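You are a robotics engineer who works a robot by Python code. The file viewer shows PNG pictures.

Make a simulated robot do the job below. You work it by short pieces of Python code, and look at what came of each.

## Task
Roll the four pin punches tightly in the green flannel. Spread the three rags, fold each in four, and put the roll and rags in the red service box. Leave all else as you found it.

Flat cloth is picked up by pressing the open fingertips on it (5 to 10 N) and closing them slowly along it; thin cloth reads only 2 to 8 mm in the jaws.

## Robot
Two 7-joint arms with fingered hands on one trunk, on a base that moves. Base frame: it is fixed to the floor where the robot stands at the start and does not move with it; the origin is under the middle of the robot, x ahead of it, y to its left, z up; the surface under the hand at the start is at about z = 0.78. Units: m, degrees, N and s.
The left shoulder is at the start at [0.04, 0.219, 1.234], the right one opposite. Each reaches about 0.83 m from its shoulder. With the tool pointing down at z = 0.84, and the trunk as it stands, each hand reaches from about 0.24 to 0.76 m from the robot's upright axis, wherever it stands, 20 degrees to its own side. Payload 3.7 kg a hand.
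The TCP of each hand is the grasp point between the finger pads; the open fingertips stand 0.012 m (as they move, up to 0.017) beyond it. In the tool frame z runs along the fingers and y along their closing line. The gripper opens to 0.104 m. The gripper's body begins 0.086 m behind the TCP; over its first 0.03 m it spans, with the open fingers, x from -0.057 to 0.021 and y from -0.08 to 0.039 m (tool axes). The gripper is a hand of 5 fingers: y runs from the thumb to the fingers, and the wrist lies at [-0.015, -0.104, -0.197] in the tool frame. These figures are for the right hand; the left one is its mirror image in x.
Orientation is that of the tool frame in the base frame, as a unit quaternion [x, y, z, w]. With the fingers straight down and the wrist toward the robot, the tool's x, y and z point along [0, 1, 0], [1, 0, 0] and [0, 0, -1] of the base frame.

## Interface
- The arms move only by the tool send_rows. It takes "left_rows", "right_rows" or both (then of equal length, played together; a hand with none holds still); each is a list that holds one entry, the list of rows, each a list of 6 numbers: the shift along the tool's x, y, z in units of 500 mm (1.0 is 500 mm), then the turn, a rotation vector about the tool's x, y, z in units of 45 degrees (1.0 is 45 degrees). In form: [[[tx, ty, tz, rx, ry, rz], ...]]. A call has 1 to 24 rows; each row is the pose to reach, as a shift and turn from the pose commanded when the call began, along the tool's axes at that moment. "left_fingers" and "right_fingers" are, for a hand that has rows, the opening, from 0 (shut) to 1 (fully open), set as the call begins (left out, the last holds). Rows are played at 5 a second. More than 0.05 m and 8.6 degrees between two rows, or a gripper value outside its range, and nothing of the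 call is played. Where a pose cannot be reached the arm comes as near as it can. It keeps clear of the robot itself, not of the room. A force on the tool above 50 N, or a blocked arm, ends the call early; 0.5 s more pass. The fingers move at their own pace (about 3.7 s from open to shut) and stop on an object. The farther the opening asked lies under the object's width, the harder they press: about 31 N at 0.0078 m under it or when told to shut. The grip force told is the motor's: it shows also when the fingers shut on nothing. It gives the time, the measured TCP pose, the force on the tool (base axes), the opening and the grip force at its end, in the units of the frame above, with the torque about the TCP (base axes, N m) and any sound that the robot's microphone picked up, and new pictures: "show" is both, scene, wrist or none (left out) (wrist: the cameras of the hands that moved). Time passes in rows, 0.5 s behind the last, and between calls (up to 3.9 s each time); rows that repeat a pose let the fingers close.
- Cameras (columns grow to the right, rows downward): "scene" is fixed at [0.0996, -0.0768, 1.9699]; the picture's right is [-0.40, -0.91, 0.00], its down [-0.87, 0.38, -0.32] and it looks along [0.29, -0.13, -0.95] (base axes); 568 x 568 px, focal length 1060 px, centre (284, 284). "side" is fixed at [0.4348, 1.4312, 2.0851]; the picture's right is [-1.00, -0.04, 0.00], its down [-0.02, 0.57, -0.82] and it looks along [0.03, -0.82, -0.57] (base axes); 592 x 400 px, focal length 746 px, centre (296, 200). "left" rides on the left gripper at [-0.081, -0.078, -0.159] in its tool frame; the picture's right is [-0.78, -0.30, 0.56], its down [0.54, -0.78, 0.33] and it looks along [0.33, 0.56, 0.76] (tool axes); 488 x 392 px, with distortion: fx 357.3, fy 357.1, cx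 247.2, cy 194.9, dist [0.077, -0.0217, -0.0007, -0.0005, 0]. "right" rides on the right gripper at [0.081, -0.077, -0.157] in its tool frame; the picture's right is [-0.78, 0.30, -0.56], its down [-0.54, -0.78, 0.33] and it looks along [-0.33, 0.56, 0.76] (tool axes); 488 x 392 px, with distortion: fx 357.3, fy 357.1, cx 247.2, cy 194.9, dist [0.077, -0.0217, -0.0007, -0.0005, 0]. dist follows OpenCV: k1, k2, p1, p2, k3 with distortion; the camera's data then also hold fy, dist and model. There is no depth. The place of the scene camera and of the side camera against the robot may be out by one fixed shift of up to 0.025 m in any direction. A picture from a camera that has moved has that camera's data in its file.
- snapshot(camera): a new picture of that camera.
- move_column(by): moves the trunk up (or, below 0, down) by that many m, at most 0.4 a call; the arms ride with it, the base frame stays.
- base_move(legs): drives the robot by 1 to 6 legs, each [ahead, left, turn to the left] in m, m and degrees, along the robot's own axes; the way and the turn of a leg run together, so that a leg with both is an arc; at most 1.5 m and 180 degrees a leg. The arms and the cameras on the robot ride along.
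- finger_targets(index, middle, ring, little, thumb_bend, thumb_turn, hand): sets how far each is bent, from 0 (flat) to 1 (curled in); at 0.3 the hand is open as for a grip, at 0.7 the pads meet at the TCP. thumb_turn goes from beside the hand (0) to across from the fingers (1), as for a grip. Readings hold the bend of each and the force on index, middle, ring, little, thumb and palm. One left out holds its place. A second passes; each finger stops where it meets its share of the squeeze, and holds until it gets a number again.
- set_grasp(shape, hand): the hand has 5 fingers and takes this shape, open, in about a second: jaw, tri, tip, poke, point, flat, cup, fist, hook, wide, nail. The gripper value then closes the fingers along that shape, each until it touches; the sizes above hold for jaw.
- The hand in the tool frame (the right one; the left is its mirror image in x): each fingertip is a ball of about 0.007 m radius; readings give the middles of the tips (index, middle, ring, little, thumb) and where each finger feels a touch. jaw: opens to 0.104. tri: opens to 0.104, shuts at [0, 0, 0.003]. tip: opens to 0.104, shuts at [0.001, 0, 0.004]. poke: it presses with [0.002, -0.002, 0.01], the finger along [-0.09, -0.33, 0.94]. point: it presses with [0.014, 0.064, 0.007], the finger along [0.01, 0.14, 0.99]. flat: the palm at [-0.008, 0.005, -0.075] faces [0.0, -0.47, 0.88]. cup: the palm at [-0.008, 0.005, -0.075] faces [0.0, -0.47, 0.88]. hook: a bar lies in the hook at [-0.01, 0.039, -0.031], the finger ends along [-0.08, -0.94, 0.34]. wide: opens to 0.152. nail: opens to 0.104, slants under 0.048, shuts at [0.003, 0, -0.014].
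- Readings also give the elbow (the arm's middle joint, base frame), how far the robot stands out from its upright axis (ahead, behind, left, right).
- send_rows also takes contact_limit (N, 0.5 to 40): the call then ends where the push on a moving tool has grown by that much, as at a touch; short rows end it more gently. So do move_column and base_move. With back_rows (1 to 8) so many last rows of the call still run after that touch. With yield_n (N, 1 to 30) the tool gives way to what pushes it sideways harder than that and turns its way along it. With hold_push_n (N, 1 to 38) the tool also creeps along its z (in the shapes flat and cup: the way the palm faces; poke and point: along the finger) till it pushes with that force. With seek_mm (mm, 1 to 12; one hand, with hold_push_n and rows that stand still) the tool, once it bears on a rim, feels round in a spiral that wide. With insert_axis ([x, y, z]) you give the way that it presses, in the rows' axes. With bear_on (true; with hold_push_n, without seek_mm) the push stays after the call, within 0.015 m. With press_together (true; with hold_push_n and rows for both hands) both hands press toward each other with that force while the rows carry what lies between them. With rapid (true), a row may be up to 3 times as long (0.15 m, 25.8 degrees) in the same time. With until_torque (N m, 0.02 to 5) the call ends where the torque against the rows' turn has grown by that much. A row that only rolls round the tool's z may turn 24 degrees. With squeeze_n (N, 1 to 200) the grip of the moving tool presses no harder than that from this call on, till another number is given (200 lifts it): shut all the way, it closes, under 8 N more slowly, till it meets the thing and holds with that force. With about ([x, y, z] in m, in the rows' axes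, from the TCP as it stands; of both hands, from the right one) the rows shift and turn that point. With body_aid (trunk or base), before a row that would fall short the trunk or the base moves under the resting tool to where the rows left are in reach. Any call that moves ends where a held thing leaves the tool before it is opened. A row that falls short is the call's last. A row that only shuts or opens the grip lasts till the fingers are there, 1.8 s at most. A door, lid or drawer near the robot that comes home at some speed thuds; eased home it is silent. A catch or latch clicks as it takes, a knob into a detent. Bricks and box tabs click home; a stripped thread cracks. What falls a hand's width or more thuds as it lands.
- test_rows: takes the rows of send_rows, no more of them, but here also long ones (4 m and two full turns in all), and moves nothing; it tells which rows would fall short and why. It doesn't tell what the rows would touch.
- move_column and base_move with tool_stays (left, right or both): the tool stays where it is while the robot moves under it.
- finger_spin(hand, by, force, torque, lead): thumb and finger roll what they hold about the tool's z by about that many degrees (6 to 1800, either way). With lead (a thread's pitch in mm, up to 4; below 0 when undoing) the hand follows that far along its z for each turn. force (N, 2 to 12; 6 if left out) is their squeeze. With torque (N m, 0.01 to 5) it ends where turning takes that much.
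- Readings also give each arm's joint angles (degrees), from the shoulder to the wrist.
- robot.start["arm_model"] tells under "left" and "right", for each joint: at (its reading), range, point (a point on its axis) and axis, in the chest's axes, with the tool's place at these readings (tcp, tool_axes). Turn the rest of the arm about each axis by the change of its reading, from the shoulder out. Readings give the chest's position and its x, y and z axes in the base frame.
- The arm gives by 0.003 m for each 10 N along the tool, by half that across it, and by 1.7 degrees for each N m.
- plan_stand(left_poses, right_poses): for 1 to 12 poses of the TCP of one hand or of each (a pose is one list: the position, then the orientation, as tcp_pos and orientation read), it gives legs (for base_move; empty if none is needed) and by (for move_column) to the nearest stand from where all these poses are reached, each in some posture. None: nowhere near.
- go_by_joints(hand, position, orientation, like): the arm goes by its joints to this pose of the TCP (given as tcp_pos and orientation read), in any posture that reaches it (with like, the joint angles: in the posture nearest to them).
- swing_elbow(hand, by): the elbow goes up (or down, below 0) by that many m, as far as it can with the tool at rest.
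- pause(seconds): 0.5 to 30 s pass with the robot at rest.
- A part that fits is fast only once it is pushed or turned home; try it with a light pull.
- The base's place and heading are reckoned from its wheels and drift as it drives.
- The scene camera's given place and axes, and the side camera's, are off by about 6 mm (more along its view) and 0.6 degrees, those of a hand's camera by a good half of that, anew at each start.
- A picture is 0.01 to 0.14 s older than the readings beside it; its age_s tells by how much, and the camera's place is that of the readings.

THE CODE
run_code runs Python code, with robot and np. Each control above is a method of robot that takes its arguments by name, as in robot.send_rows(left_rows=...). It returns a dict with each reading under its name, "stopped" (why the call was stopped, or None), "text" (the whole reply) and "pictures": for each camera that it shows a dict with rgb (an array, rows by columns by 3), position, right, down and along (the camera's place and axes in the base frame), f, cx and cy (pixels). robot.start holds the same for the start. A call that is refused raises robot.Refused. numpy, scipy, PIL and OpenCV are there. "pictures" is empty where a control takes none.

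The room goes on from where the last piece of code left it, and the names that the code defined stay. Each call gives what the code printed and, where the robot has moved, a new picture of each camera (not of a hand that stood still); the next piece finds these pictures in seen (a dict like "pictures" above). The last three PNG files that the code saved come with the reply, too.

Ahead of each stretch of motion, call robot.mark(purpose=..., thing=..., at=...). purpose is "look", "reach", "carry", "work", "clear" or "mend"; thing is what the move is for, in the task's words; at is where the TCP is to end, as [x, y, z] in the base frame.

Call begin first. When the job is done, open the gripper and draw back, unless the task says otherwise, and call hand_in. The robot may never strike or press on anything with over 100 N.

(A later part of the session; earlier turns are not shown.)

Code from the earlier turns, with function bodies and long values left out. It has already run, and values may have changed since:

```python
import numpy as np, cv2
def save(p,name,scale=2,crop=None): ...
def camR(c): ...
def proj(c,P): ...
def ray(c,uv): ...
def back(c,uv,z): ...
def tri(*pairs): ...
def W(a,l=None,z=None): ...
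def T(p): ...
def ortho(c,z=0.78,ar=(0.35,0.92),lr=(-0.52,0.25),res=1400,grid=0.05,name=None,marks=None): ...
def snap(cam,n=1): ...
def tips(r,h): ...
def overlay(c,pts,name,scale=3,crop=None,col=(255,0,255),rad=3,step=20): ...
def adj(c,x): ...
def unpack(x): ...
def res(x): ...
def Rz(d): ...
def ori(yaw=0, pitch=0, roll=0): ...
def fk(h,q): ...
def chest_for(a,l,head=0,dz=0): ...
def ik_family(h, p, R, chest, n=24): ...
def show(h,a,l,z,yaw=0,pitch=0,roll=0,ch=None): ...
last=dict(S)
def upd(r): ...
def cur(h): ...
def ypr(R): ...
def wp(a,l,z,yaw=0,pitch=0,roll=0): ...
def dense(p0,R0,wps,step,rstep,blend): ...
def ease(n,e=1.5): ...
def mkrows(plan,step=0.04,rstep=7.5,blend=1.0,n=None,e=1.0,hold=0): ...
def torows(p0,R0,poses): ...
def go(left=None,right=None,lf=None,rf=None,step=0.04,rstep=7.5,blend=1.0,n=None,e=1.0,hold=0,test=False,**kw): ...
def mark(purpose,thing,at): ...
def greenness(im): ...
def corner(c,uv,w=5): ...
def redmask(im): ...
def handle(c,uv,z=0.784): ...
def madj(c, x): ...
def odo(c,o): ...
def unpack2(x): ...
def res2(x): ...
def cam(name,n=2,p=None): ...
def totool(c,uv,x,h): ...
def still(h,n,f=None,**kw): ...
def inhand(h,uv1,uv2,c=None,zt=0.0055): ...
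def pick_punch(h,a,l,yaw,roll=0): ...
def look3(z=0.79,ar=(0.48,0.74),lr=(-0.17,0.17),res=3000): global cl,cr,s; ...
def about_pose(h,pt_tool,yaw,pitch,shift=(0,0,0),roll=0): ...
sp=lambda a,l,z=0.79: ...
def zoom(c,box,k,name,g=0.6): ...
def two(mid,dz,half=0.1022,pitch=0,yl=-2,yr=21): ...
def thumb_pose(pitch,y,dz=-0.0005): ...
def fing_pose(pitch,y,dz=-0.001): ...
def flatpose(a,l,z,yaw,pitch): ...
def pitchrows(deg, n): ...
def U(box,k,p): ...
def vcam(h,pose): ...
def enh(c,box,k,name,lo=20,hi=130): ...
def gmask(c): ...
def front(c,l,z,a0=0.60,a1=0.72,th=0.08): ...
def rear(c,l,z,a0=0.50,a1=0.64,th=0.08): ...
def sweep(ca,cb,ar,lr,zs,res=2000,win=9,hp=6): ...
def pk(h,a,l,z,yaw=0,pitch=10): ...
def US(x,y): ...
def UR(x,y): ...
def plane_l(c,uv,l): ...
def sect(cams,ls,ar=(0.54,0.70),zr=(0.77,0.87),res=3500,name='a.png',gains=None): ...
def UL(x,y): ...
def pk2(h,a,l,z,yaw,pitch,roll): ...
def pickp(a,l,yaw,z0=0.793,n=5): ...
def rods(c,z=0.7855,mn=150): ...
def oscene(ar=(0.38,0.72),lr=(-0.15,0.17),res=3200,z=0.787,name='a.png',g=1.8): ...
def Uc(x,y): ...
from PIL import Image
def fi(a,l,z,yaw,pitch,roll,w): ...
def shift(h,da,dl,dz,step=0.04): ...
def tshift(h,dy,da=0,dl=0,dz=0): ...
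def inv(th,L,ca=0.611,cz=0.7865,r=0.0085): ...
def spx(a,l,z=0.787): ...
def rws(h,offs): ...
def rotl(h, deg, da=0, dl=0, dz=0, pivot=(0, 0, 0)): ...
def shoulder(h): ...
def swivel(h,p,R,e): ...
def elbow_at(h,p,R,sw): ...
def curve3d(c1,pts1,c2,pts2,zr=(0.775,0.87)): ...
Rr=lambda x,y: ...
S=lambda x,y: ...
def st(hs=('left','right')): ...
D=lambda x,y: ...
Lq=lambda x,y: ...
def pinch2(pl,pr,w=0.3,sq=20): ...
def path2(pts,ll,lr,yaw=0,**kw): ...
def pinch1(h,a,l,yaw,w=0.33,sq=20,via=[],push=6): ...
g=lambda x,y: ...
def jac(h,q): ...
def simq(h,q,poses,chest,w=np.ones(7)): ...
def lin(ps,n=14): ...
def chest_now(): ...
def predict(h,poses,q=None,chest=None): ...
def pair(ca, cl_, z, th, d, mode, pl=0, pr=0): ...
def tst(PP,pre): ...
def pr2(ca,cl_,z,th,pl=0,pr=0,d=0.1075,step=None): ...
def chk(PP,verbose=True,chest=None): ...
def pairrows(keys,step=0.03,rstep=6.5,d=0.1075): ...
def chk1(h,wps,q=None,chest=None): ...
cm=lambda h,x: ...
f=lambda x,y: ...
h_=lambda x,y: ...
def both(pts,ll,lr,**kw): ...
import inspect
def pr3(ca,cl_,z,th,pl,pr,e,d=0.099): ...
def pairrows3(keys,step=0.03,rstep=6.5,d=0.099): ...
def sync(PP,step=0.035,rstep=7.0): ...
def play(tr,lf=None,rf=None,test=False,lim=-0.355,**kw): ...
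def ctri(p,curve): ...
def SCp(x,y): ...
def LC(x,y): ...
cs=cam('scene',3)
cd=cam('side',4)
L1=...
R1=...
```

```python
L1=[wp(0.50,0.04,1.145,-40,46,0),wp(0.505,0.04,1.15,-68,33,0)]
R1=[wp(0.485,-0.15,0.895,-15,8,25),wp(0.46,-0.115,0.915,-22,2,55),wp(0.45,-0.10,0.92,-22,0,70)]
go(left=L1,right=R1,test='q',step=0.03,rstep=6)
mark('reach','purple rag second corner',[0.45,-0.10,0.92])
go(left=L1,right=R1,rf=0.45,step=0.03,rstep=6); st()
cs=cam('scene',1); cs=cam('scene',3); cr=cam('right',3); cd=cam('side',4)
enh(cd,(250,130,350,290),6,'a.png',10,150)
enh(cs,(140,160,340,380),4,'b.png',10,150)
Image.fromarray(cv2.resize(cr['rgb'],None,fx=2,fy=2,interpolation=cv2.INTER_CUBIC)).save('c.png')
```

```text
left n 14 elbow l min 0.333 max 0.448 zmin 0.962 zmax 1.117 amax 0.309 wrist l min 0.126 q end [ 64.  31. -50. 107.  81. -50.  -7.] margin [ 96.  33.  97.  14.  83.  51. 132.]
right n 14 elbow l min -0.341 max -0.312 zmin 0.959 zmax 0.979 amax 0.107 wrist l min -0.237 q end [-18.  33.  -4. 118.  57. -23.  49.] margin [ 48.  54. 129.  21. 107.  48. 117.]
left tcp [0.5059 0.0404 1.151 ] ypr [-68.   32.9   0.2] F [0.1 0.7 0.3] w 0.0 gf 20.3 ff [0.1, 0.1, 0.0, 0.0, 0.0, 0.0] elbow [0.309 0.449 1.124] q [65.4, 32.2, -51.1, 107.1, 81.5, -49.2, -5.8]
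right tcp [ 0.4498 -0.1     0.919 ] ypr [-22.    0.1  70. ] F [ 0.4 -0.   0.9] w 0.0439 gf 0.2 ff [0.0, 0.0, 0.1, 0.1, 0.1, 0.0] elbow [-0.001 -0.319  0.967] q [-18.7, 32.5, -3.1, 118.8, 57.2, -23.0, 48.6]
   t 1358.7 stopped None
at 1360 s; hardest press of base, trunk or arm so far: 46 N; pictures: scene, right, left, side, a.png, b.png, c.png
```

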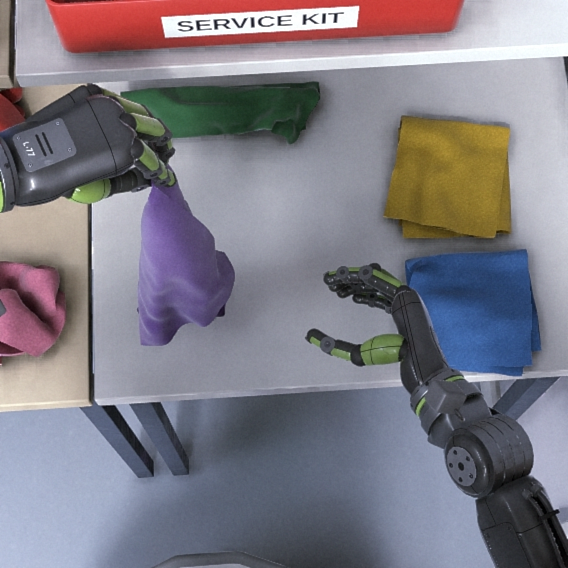

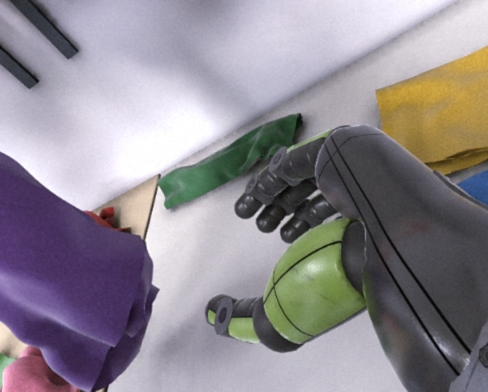

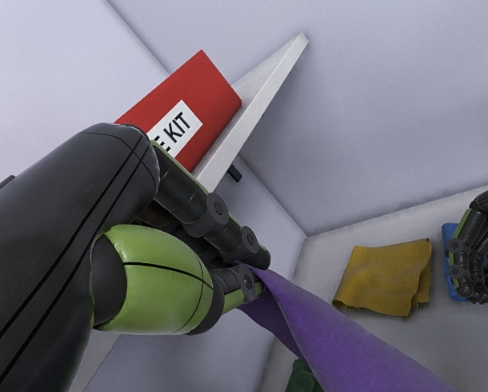

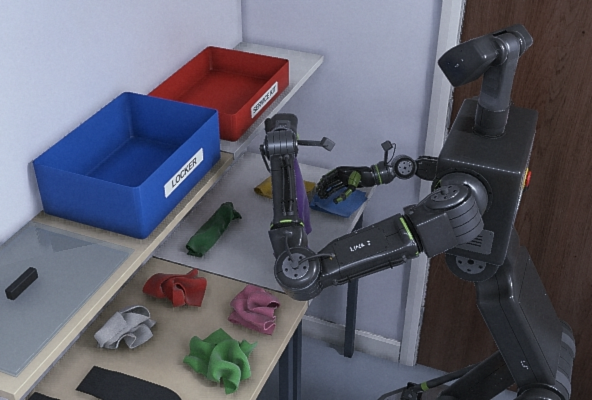

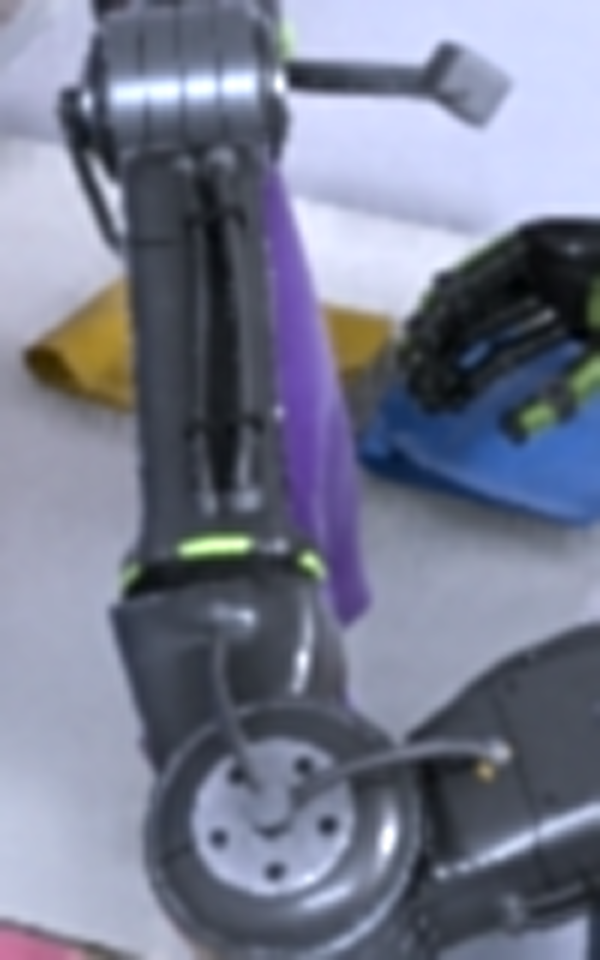

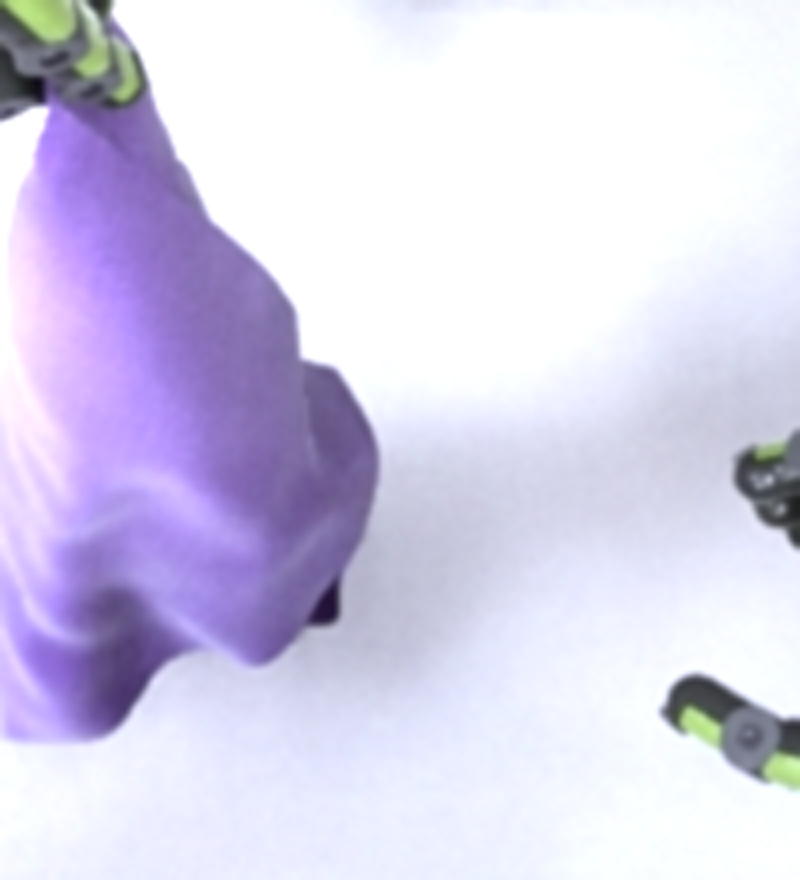

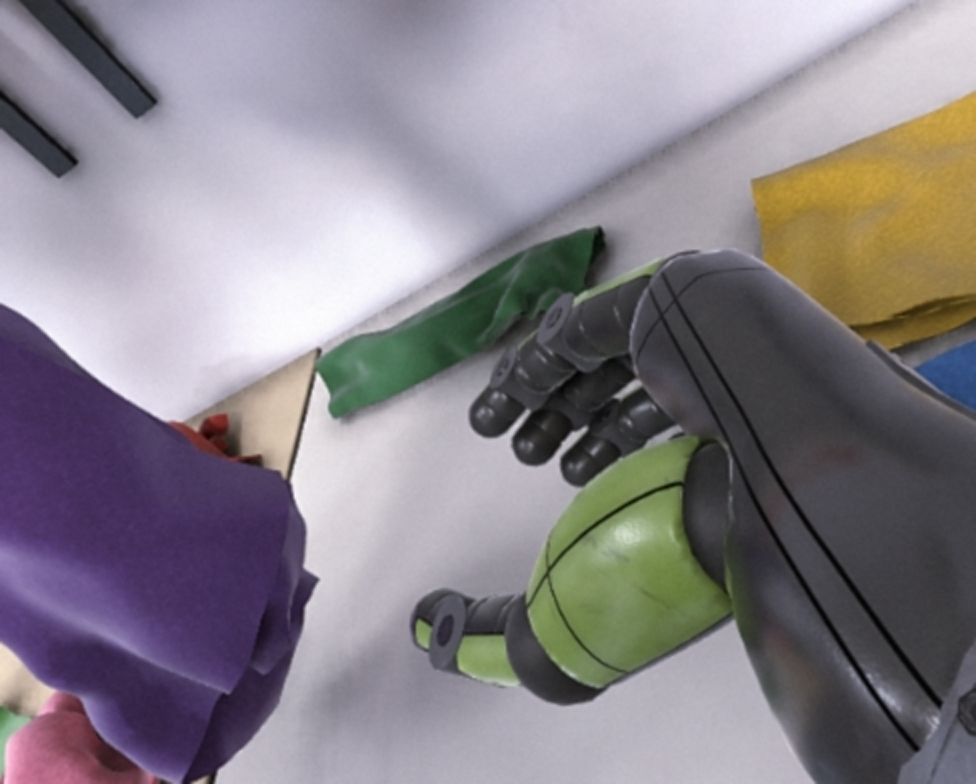

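```python
cs=cam('scene',6); cr=cam('right',6); cl=cam('left',3)
enh(cr,(0,140,180,392),4,'a.png',15,120)
enh(cs,(160,170,260,350),6,'b.png',15,170)
for u in [(140,235),(115,346),(159,290),(146,240)]:
    pts=[back(cr,u,z) for z in (0.80,0.84,0.88,0.92,0.95)]
    print(u,[(T(p).round(3).tolist(),proj(cs,p)[0].round(0).tolist()) for p in pts])
```

```text
(140, 235) [([0.673, 0.145, 0.8], [101.0, 175.0]), ([0.617, 0.092, 0.84], [141.0, 202.0]), ([0.561, 0.04, 0.88], [186.0, 231.0]), ([0.506, -0.013, 0.92], [235.0, 264.0]), ([0.464, -0.052, 0.95], [275.0, 290.0])]
(115, 346) [([0.511, 0.138, 0.8], [108.0, 303.0]), ([0.481, 0.086, 0.84], [150.0, 315.0]), ([0.452, 0.035, 0.88], [194.0, 327.0]), ([0.422, -0.017, 0.92], [243.0, 341.0]), ([0.4, -0.055, 0.95], [282.0, 352.0])]
(159, 290) [([0.56, 0.087, 0.8], [152.0, 260.0]), ([0.523, 0.043, 0.84], [187.0, 277.0]), ([0.485, 0.0, 0.88], [225.0, 295.0]), ([0.447, -0.043, 0.92], [267.0, 315.0]), ([0.419, -0.076, 0.95], [301.0, 332.0])]
(146, 240) [([0.656, 0.13, 0.8], [114.0, 187.0]), ([0.603, 0.08, 0.84], [153.0, 213.0]), ([0.55, 0.029, 0.88], [196.0, 241.0]), ([0.497, -0.021, 0.92], [243.0, 271.0]), ([0.457, -0.058, 0.95], [281.0, 296.0])]
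at 1360 s; hardest press of base, trunk or arm so far: 46 N; pictures: a.png, b.png
```

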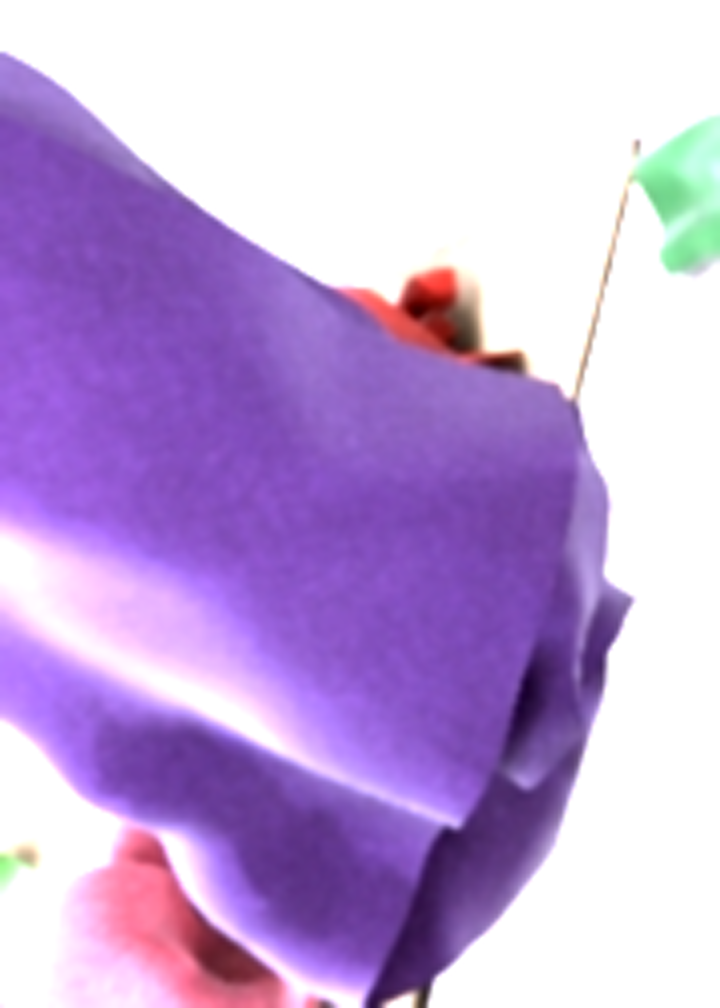

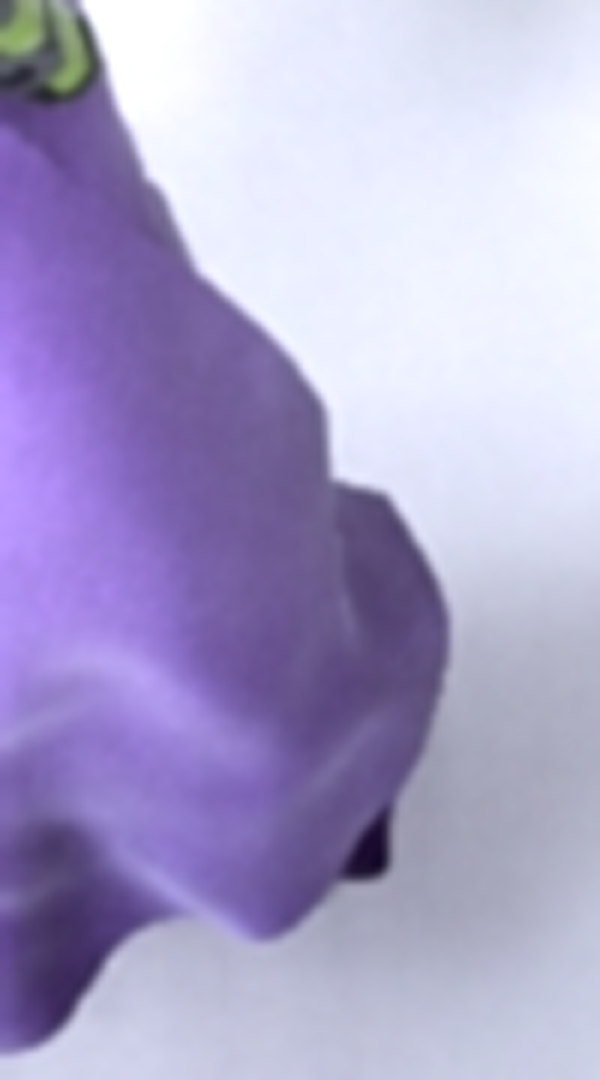

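```python
L1=[wp(0.48,0.045,1.148,-95,22,0),wp(0.455,0.05,1.145,-125,12,0),wp(0.44,0.05,1.145,-145,5,0)]
chk1('left',L1)
enh(cl,(220,240,440,392),4,'a.png',15,140)
```

```text
left [0.48  0.045 1.148] [ 73.  24. -51.  88. 108. -73. -37.] elbow [0.34  0.408 1.152] min l 0.408 wrist [0.51  0.214 1.292] mg 37.0
left [0.455 0.05  1.145] [ 81.  13. -55.  71. 116. -97. -60.] elbow [0.365 0.348 1.188] min l 0.348 wrist [0.549 0.159 1.316] mg 18.0
left [0.44  0.05  1.145] [  85.    6.  -58.   65.  116. -110.  -74.] elbow [0.372 0.309 1.211] min l 0.309 wrist [0.548 0.107 1.332] mg 5.0
at 1360 s; hardest press of base, trunk or arm so far: 46 N; pictures: a.png
```

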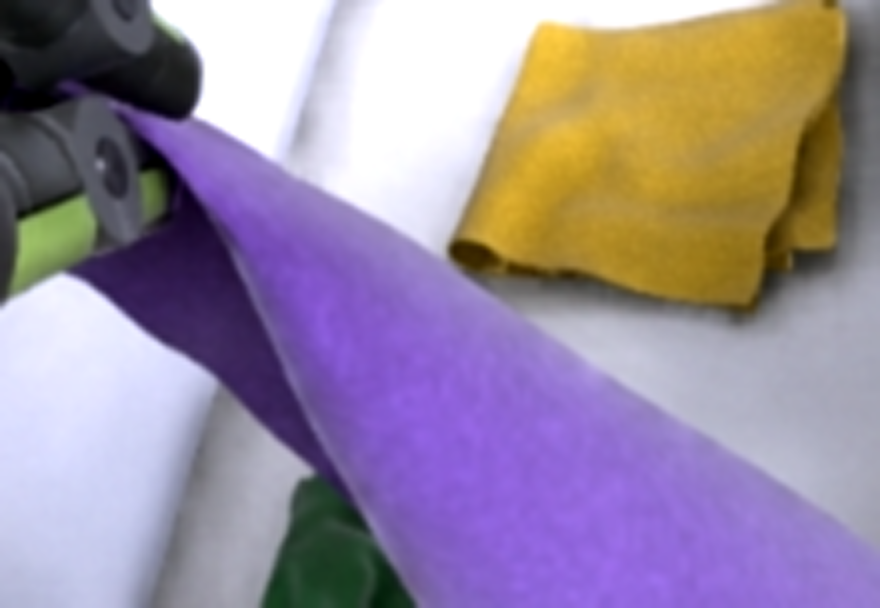

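```python
L1=[wp(0.47,0.05,1.15,-95,22,0),wp(0.432,0.06,1.15,-130,8,0)]
go(left=L1,test='q',step=0.025,rstep=5.5)
mark('work','purple rag',[0.432,0.06,1.15])
go(left=L1,step=0.025,rstep=5.5); st()
cs=cam('scene',2); cs=cam('scene',4); cr=cam('right',4); cd=cam('side',4)
enh(cd,(270,130,370,300),6,'a.png',10,150)
enh(cs,(110,220,330,440),4,'b.png',10,170)
Image.fromarray(cv2.resize(cr['rgb'],None,fx=2,fy=2,interpolation=cv2.INTER_CUBIC)).save('c.png')
```

```text
left n 14 elbow l min 0.353 max 0.447 zmin 1.126 zmax 1.194 amax 0.365 wrist l min 0.151 q end [  82.   14.  -56.   77.  117. -100.  -59.] margin [ 88.  37.  91.  39.  47.  15. 113.]
left tcp [0.4319 0.0606 1.1493] ypr [-130.2    8.1   -0.3] F [ 0.  -0.1  0.5] w 0.0 gf 19.8 ff [0.0, 0.0, 0.0, 0.1, 0.1, 0.0] elbow [0.365 0.354 1.193] q [81.4, 13.8, -55.2, 77.5, 116.8, -100.7, -58.6]
right tcp [ 0.4499 -0.1002  0.9193] ypr [-22.1   0.2  70. ] F [0.5 0.1 1. ] w 0.0439 gf 0.0 ff [0.1, 0.1, 0.0, 0.0, 0.1, 0.0] elbow [-0.001 -0.319  0.968] q [-18.7, 32.5, -3.1, 118.7, 57.2, -23.0, 48.5]
   t 1363.3 stopped None
at 1365 s; hardest press of base, trunk or arm so far: 46 N; pictures: scene, left, side, a.png, b.png, c.png
```

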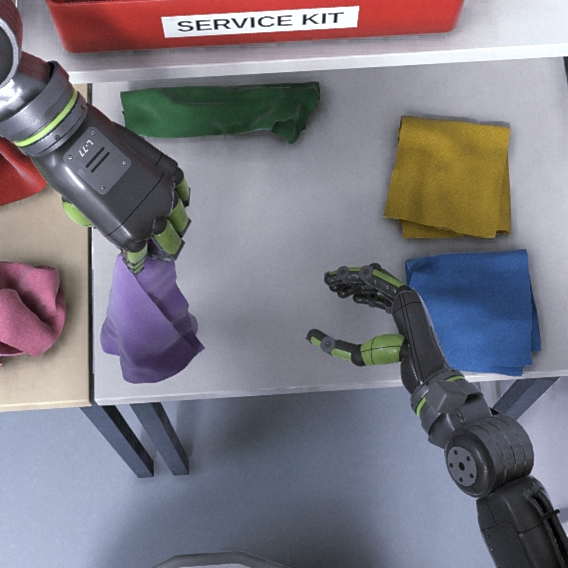

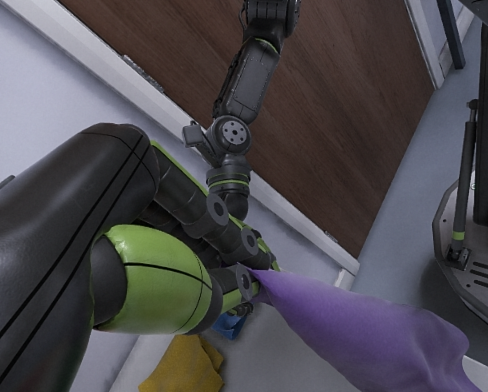

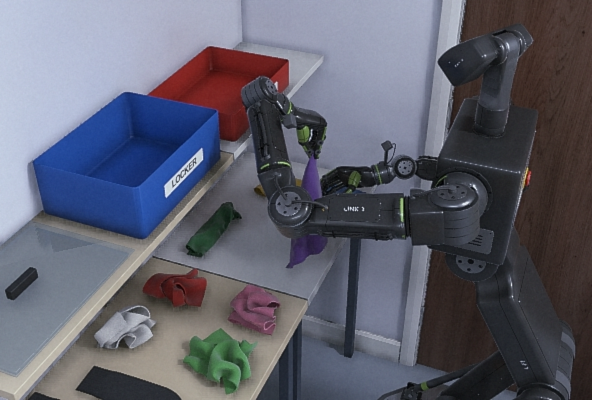

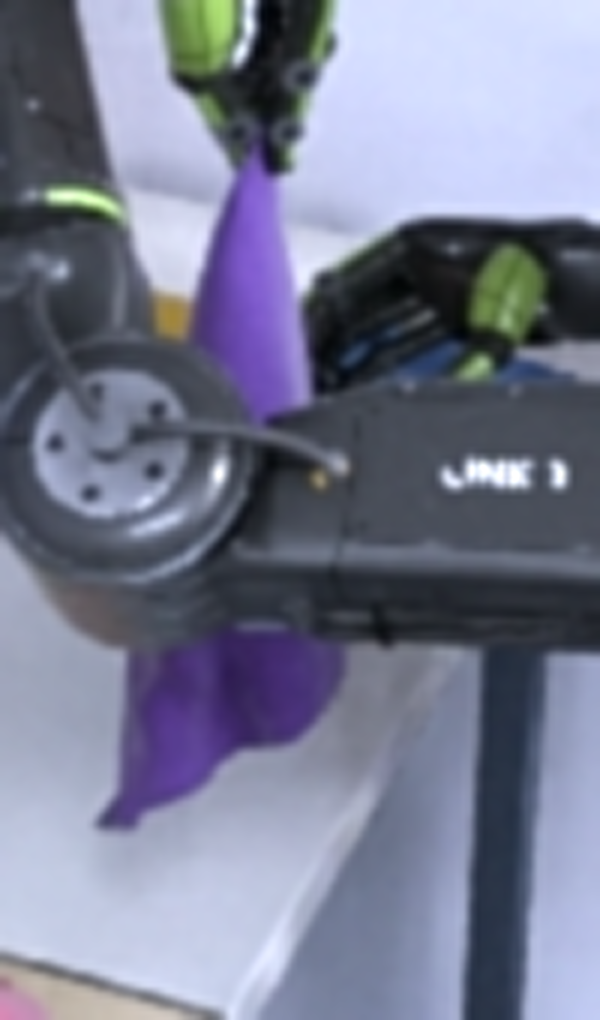

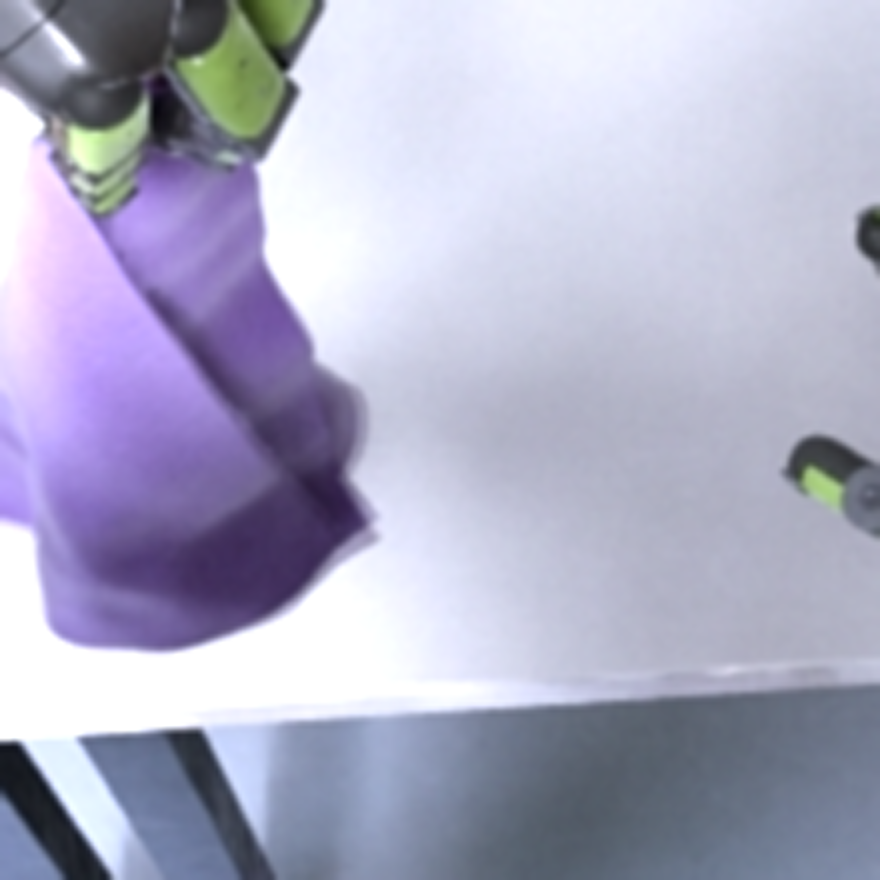

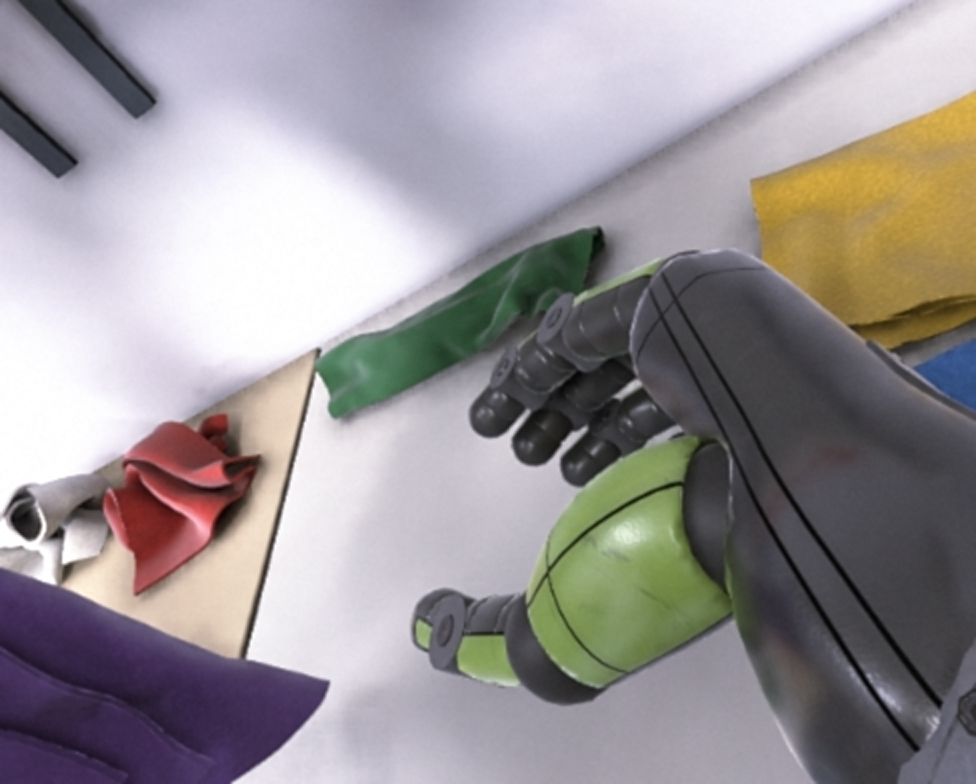

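```python
R1=[wp(0.41,-0.07,0.925,0,0,72)]
chk1('right',R1)
R1=[wp(0.41,-0.05,0.925,-5,0,72),wp(0.40,0.02,0.925,-5,0,75)]
chk1('right',R1)
cs=cam('scene',4); cr=cam('right',4); cl=cam('left',4)
enh(cs,(90,240,230,400),6,'b.png',10,170)
enh(cr,(0,270,180,392),6,'a.png',10,110)
enh(cl,(250,240,488,392),4,'c.png',10,190)
```

```text
right [ 0.41  -0.07   0.925] [-12.  47. -12. 113. 107. -27.   8.] elbow [ 0.038 -0.377  1.009] min l -0.388 wrist [ 0.306 -0.262  0.972] mg 26.0
right [ 0.41  -0.05   0.925] [-12.  49. -19. 117.  93. -16.  23.] elbow [ 0.041 -0.382  1.015] min l -0.382 wrist [ 0.289 -0.232  0.972] mg 26.0
right [0.4   0.02  0.925] [-10.  36. -24. 119.  65. -18.  42.] elbow [ 0.037 -0.33   0.969] min l -0.382 wrist [ 0.279 -0.165  0.961] mg 25.0
at 1365 s; hardest press of base, trunk or arm so far: 46 N; pictures: b.png, a.png, c.png
```

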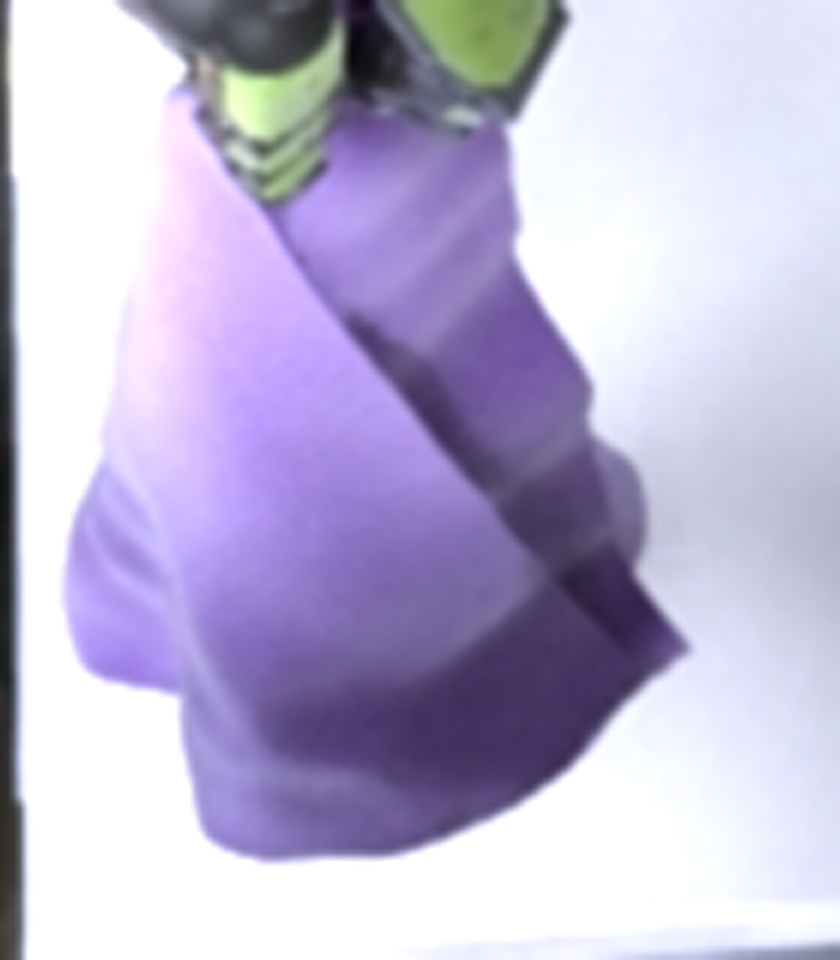

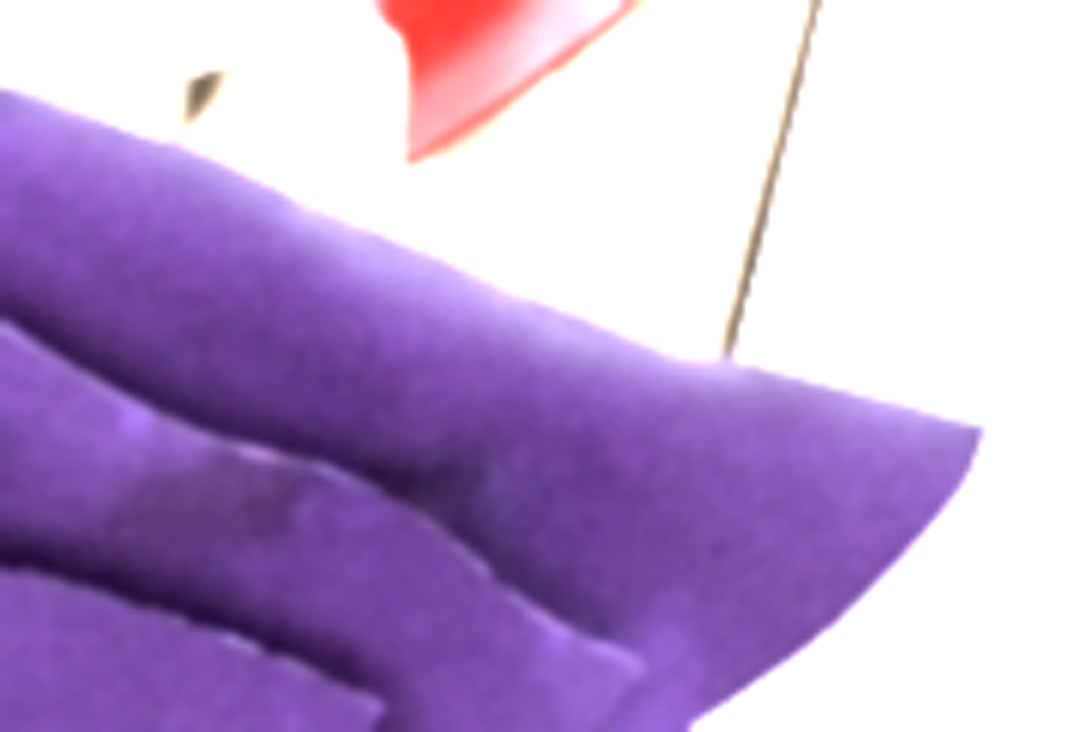

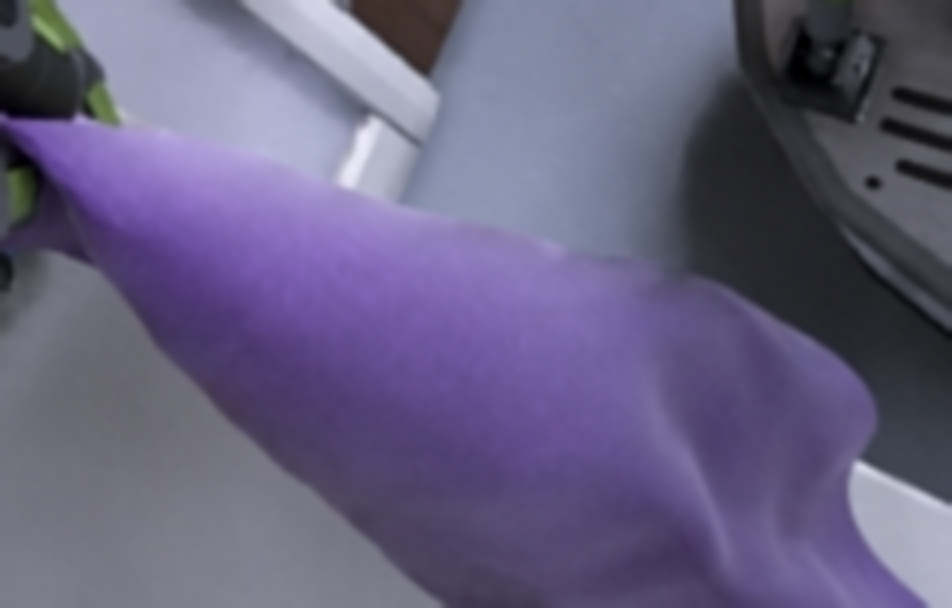

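```python
def SCp(x,y): return (90+x/6-0.42,240+y/6-0.42)
def RC(x,y): return (x/6-0.42,270+y/6-0.42)
for n,a,b in [('B',SCp(640,680),RC(385,708)),('B/tip',SCp(690,648),RC(385,708)),('D',SCp(690,648),RC(642,665)),('C',SCp(645,520),RC(982,428))]:
    r=tri((cs,a),(cr,b)); print(n,T(r[0]).round(3),np.round(r[1],4))
def ctri2(c1,f1,p,c2,f2,curve):
    best=None;C=np.array(curve,float)
    for i in range(len(C)-1):
        for t in np.linspace(0,1,20):
            q=C[i]*(1-t)+C[i+1]*t
            r=tri((c1,f1(*p)),(c2,f2(*q)))
            if best is None or r[1][0]<best[1][0]: best=r
    return T(best[0]).round(3),round(float(best[1][0]),4)
edgeB=[(270,210),(350,320),(490,495),(555,580),(640,675)]
for p in [(0,562),(150,605),(280,655),(385,708)]: print('B edge',p,ctri2(cr,RC,p,cs,SCp,edgeB))
edgeD=[(350,315),(430,360),(500,480),(610,540),(690,648)]
for p in [(0,318),(200,435),(330,470),(490,575),(642,665)]: print('D edge',p,ctri2(cr,RC,p,cs,SCp,edgeD))
for u in [SCp(570,770),SCp(400,855),SCp(210,845)]:
    print([T(back(cs,u,z)).round(3).tolist() for z in (0.88,0.90)])
```

```text
B [0.415 0.032 0.911] [0. 0.]
B/tip [0.415 0.023 0.916] [0.0034 0.0034]
D [0.425 0.025 0.887] [0.0013 0.0013]
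C [0.469 0.034 0.834] [0.0031 0.0031]
B edge (0, 562) (array([0.419, 0.039, 0.948]), 0.0001)
B edge (150, 605) (array([0.419, 0.037, 0.934]), 0.0001)
B edge (280, 655) (array([0.417, 0.034, 0.922]), 0.0001)
B edge (385, 708) (array([0.415, 0.032, 0.911]), 0.0005)
D edge (0, 318) (array([0.445, 0.053, 0.952]), 0.0002)
D edge (200, 435) (array([0.433, 0.036, 0.937]), 0.0001)
D edge (330, 470) (array([0.434, 0.033, 0.924]), 0.0)
D edge (490, 575) (array([0.427, 0.027, 0.907]), 0.0001)
D edge (642, 665) (array([0.425, 0.025, 0.887]), 0.0013)
[[0.408, 0.046, 0.88], [0.403, 0.045, 0.9]]
[[0.395, 0.076, 0.88], [0.39, 0.074, 0.9]]
[[0.399, 0.109, 0.88], [0.393, 0.107, 0.9]]
at 1365 s; hardest press of base, trunk or arm so far: 46 N; pictures: none, as the robot has not moved
```

```python
R1=[wp(0.42,-0.045,0.955,-22,0,74),wp(0.40,0.0,0.985,-10,0,78),wp(0.411,0.066,0.985,-5,0,80),wp(0.409,0.055,0.936,-5,0,80)]
chk1('right',R1)
```

```text
right [ 0.42  -0.045  0.955] [-22.  21.  -3. 128.  46. -29.  53.] elbow [-0.028 -0.263  0.946] min l -0.320 wrist [ 0.251 -0.185  0.995] mg 16.0
right [ 0.4   -0.     0.985] [-17.  29. -10. 130.  57. -28.  51.] elbow [ 0.003 -0.299  0.955] min l -0.299 wrist [ 0.263 -0.175  1.011] mg 14.0
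right [0.411 0.066 0.985] [ -8.  21. -19. 124.  53. -32.  50.] elbow [ 0.04  -0.256  0.93 ] min l -0.299 wrist [ 0.29  -0.121  1.004] mg 14.0
right [0.409 0.055 0.936] [ -9.  28. -25. 117.  66. -19.  39.] elbow [ 0.041 -0.29   0.945] min l -0.290 wrist [ 0.288 -0.132  0.955] mg 20.0
at 1365 s; hardest press of base, trunk or arm so far: 46 N; pictures: none, as the robot has not moved
```

```python
mark('reach','purple rag second corner',[0.40,-0.005,0.98])
go(right=[wp(0.42,-0.045,0.955,-22,0,74),wp(0.405,-0.005,0.98,-10,0,78)],rf=0.33,step=0.025); st('right')
cs=cam('scene',4); cr=cam('right',5)
enh(cs,(90,240,300,420),5,'b.png',10,170)
enh(cr,(60,120,380,392),3,'a.png',10,120)
```

```text
right tcp [ 0.4041 -0.0053  0.9805] ypr [-10.    0.3  78. ] F [0.5 0.1 0.8] w 0.0333 gf 0.0 ff [0.0, 0.1, 0.0, 0.0, 0.0, 0.0] elbow [ 0.006 -0.307  0.958] q [-16.5, 30.2, -10.7, 128.6, 59.1, -26.8, 49.5]
   t 1366.9 stopped None
at 1367 s; hardest press of base, trunk or arm so far: 46 N; pictures: scene, right, side, b.png, a.png
```

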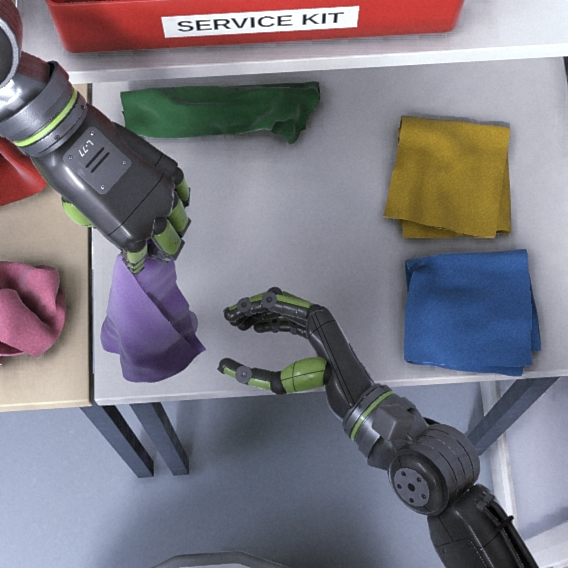

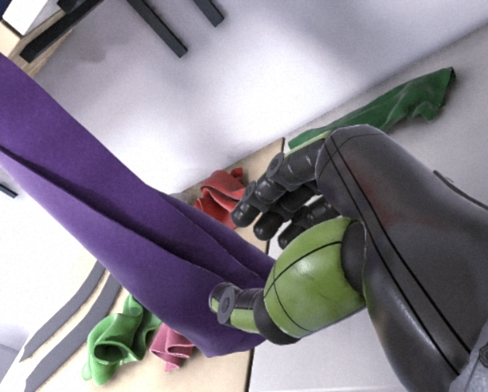

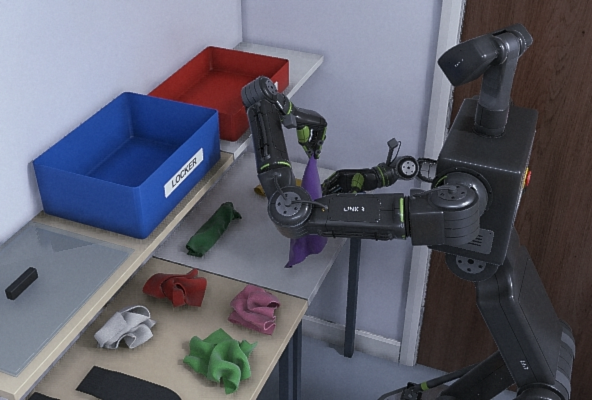

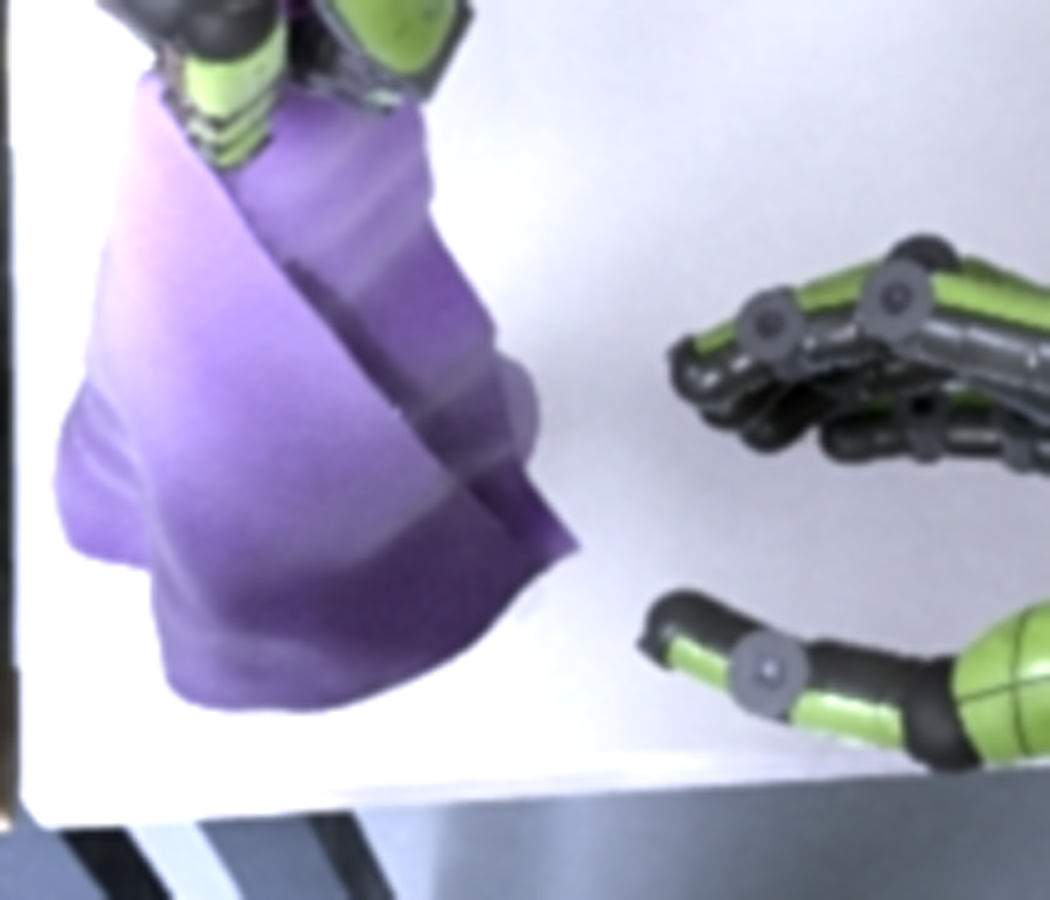

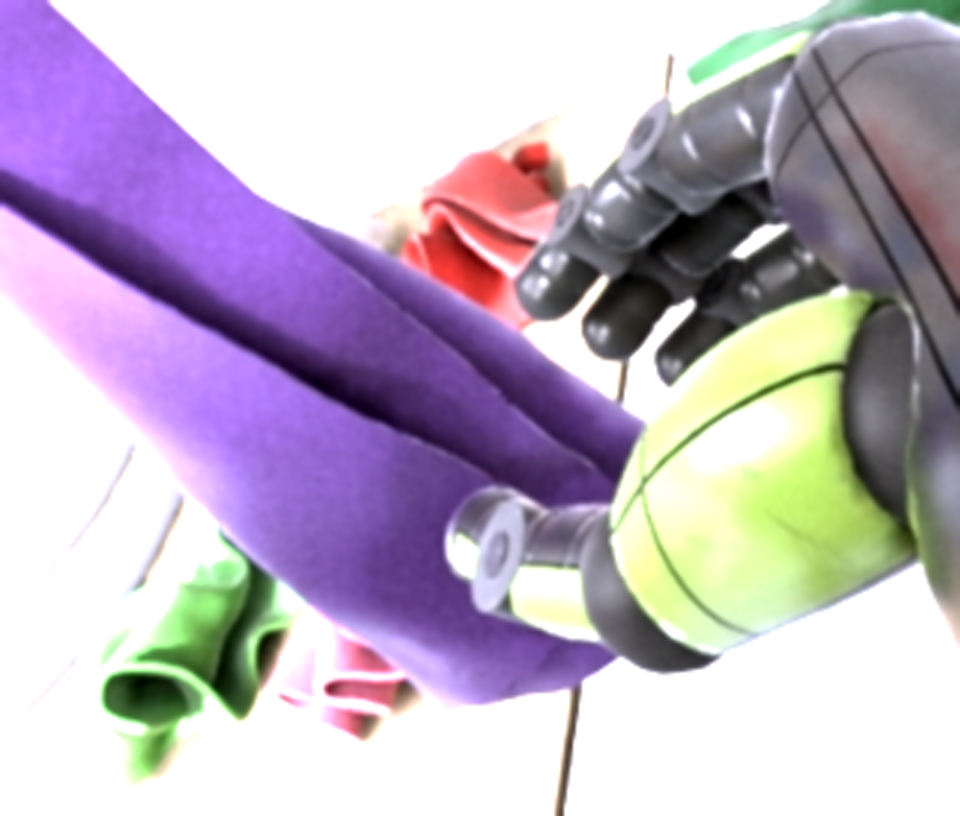

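```python
def SCp(x,y): return (90+x/5-0.4,240+y/5-0.4)
def RC(x,y): return (60+x/3-0.33,120+y/3-0.33)
edgeB=[(170,120),(225,180),(290,270),(400,410),(470,490),(535,565)]
for p in [(0,200),(120,275),(250,352),(350,410),(430,445),(490,480)]: print('B edge',p,ctri2(cr,RC,p,cs,SCp,edgeB))
edgeD=[(425,110),(430,200),(490,320),(500,400),(530,475),(580,548)]
for p in [(100,50),(250,190),(330,245),(430,335),(510,405),(595,470)]: print('D edge',p,ctri2(cr,RC,p,cs,SCp,edgeD))
tp=T(np.array(tips(last,'right')).T).T; print(tp.round(3))
for t in tp: print(((proj(cs,W(*t))[0]-[90,240])*5).round(0),((proj(cr,W(*t))[0]-[60,120])*3).round(0))
```

```text
B edge (0, 200) (array([0.411, 0.049, 1.065]), 0.0001)
B edge (120, 275) (array([0.409, 0.045, 1.042]), 0.0)
B edge (250, 352) (array([0.407, 0.039, 1.016]), 0.0001)
B edge (350, 410) (array([0.406, 0.036, 0.993]), 0.0)
B edge (430, 445) (array([0.41 , 0.036, 0.972]), 0.0001)
B edge (490, 480) (array([0.41 , 0.033, 0.956]), 0.0001)
D edge (100, 50) (array([0.441, 0.036, 1.068]), 0.0001)
D edge (250, 190) (array([0.431, 0.03 , 1.034]), 0.0001)
D edge (330, 245) (array([0.432, 0.03 , 1.013]), 0.0001)
D edge (430, 335) (array([0.43 , 0.032, 0.983]), 0.0)
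D edge (510, 405) (array([0.427, 0.03 , 0.957]), 0.0)
D edge (595, 470) (array([0.426, 0.028, 0.929]), 0.0)
[[ 0.428 -0.004  0.986]
 [ 0.429 -0.008  0.969]
 [ 0.428 -0.014  0.954]
 [ 0.427 -0.03   0.941]
 [ 0.38   0.002  0.98 ]]
[685. 383.] [542. 280.]
[708. 404.] [611. 319.]
[744. 429.] [678. 353.]
[825. 445.] [780. 368.]
[663. 635.] [486. 524.]
at 1367 s; hardest press of base, trunk or arm so far: 46 N; pictures: none, as the robot has not moved
```

```python
R1=[wp(0.3955,0.018,0.978,-4,0,84),wp(0.3925,0.036,0.976,-2,0,86),wp(0.388,0.056,0.974,0,0,86)]
go(right=R1,test='q',step=0.012)
mark('reach','purple rag second corner',[0.388,0.056,0.936])
go(right=R1,step=0.012); st('right')
cs=cam('scene',4); cr=cam('right',5)
enh(cs,(60,240,270,420),5,'b.png',10,170)
enh(cr,(60,120,380,392),3,'a.png',10,120)
```

```text
right n 7 elbow l min -0.333 max -0.314 zmin 0.961 zmax 0.972 amax 0.050 wrist l min -0.179 q end [ -7.  34. -27. 120.  84. -17.  30.] margin [ 50.  55. 120.  17.  78.  91. 125.]
right tcp [0.3879 0.0568 0.9742] ypr [ 0.2 -0.4 86.3] F [0.6 0.1 0.7] w 0.0333 gf 0.0 ff [0.0, 0.0, 0.0, 0.0, 0.0, 0.0] elbow [ 0.05 -0.32  0.96] q [-7.0, 34.2, -27.7, 121.1, 82.0, -16.6, 32.5]
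   t 1368.7 stopped None
at 1371 s; hardest press of base, trunk or arm so far: 46 N; pictures: scene, right, side, b.png, a.png
```

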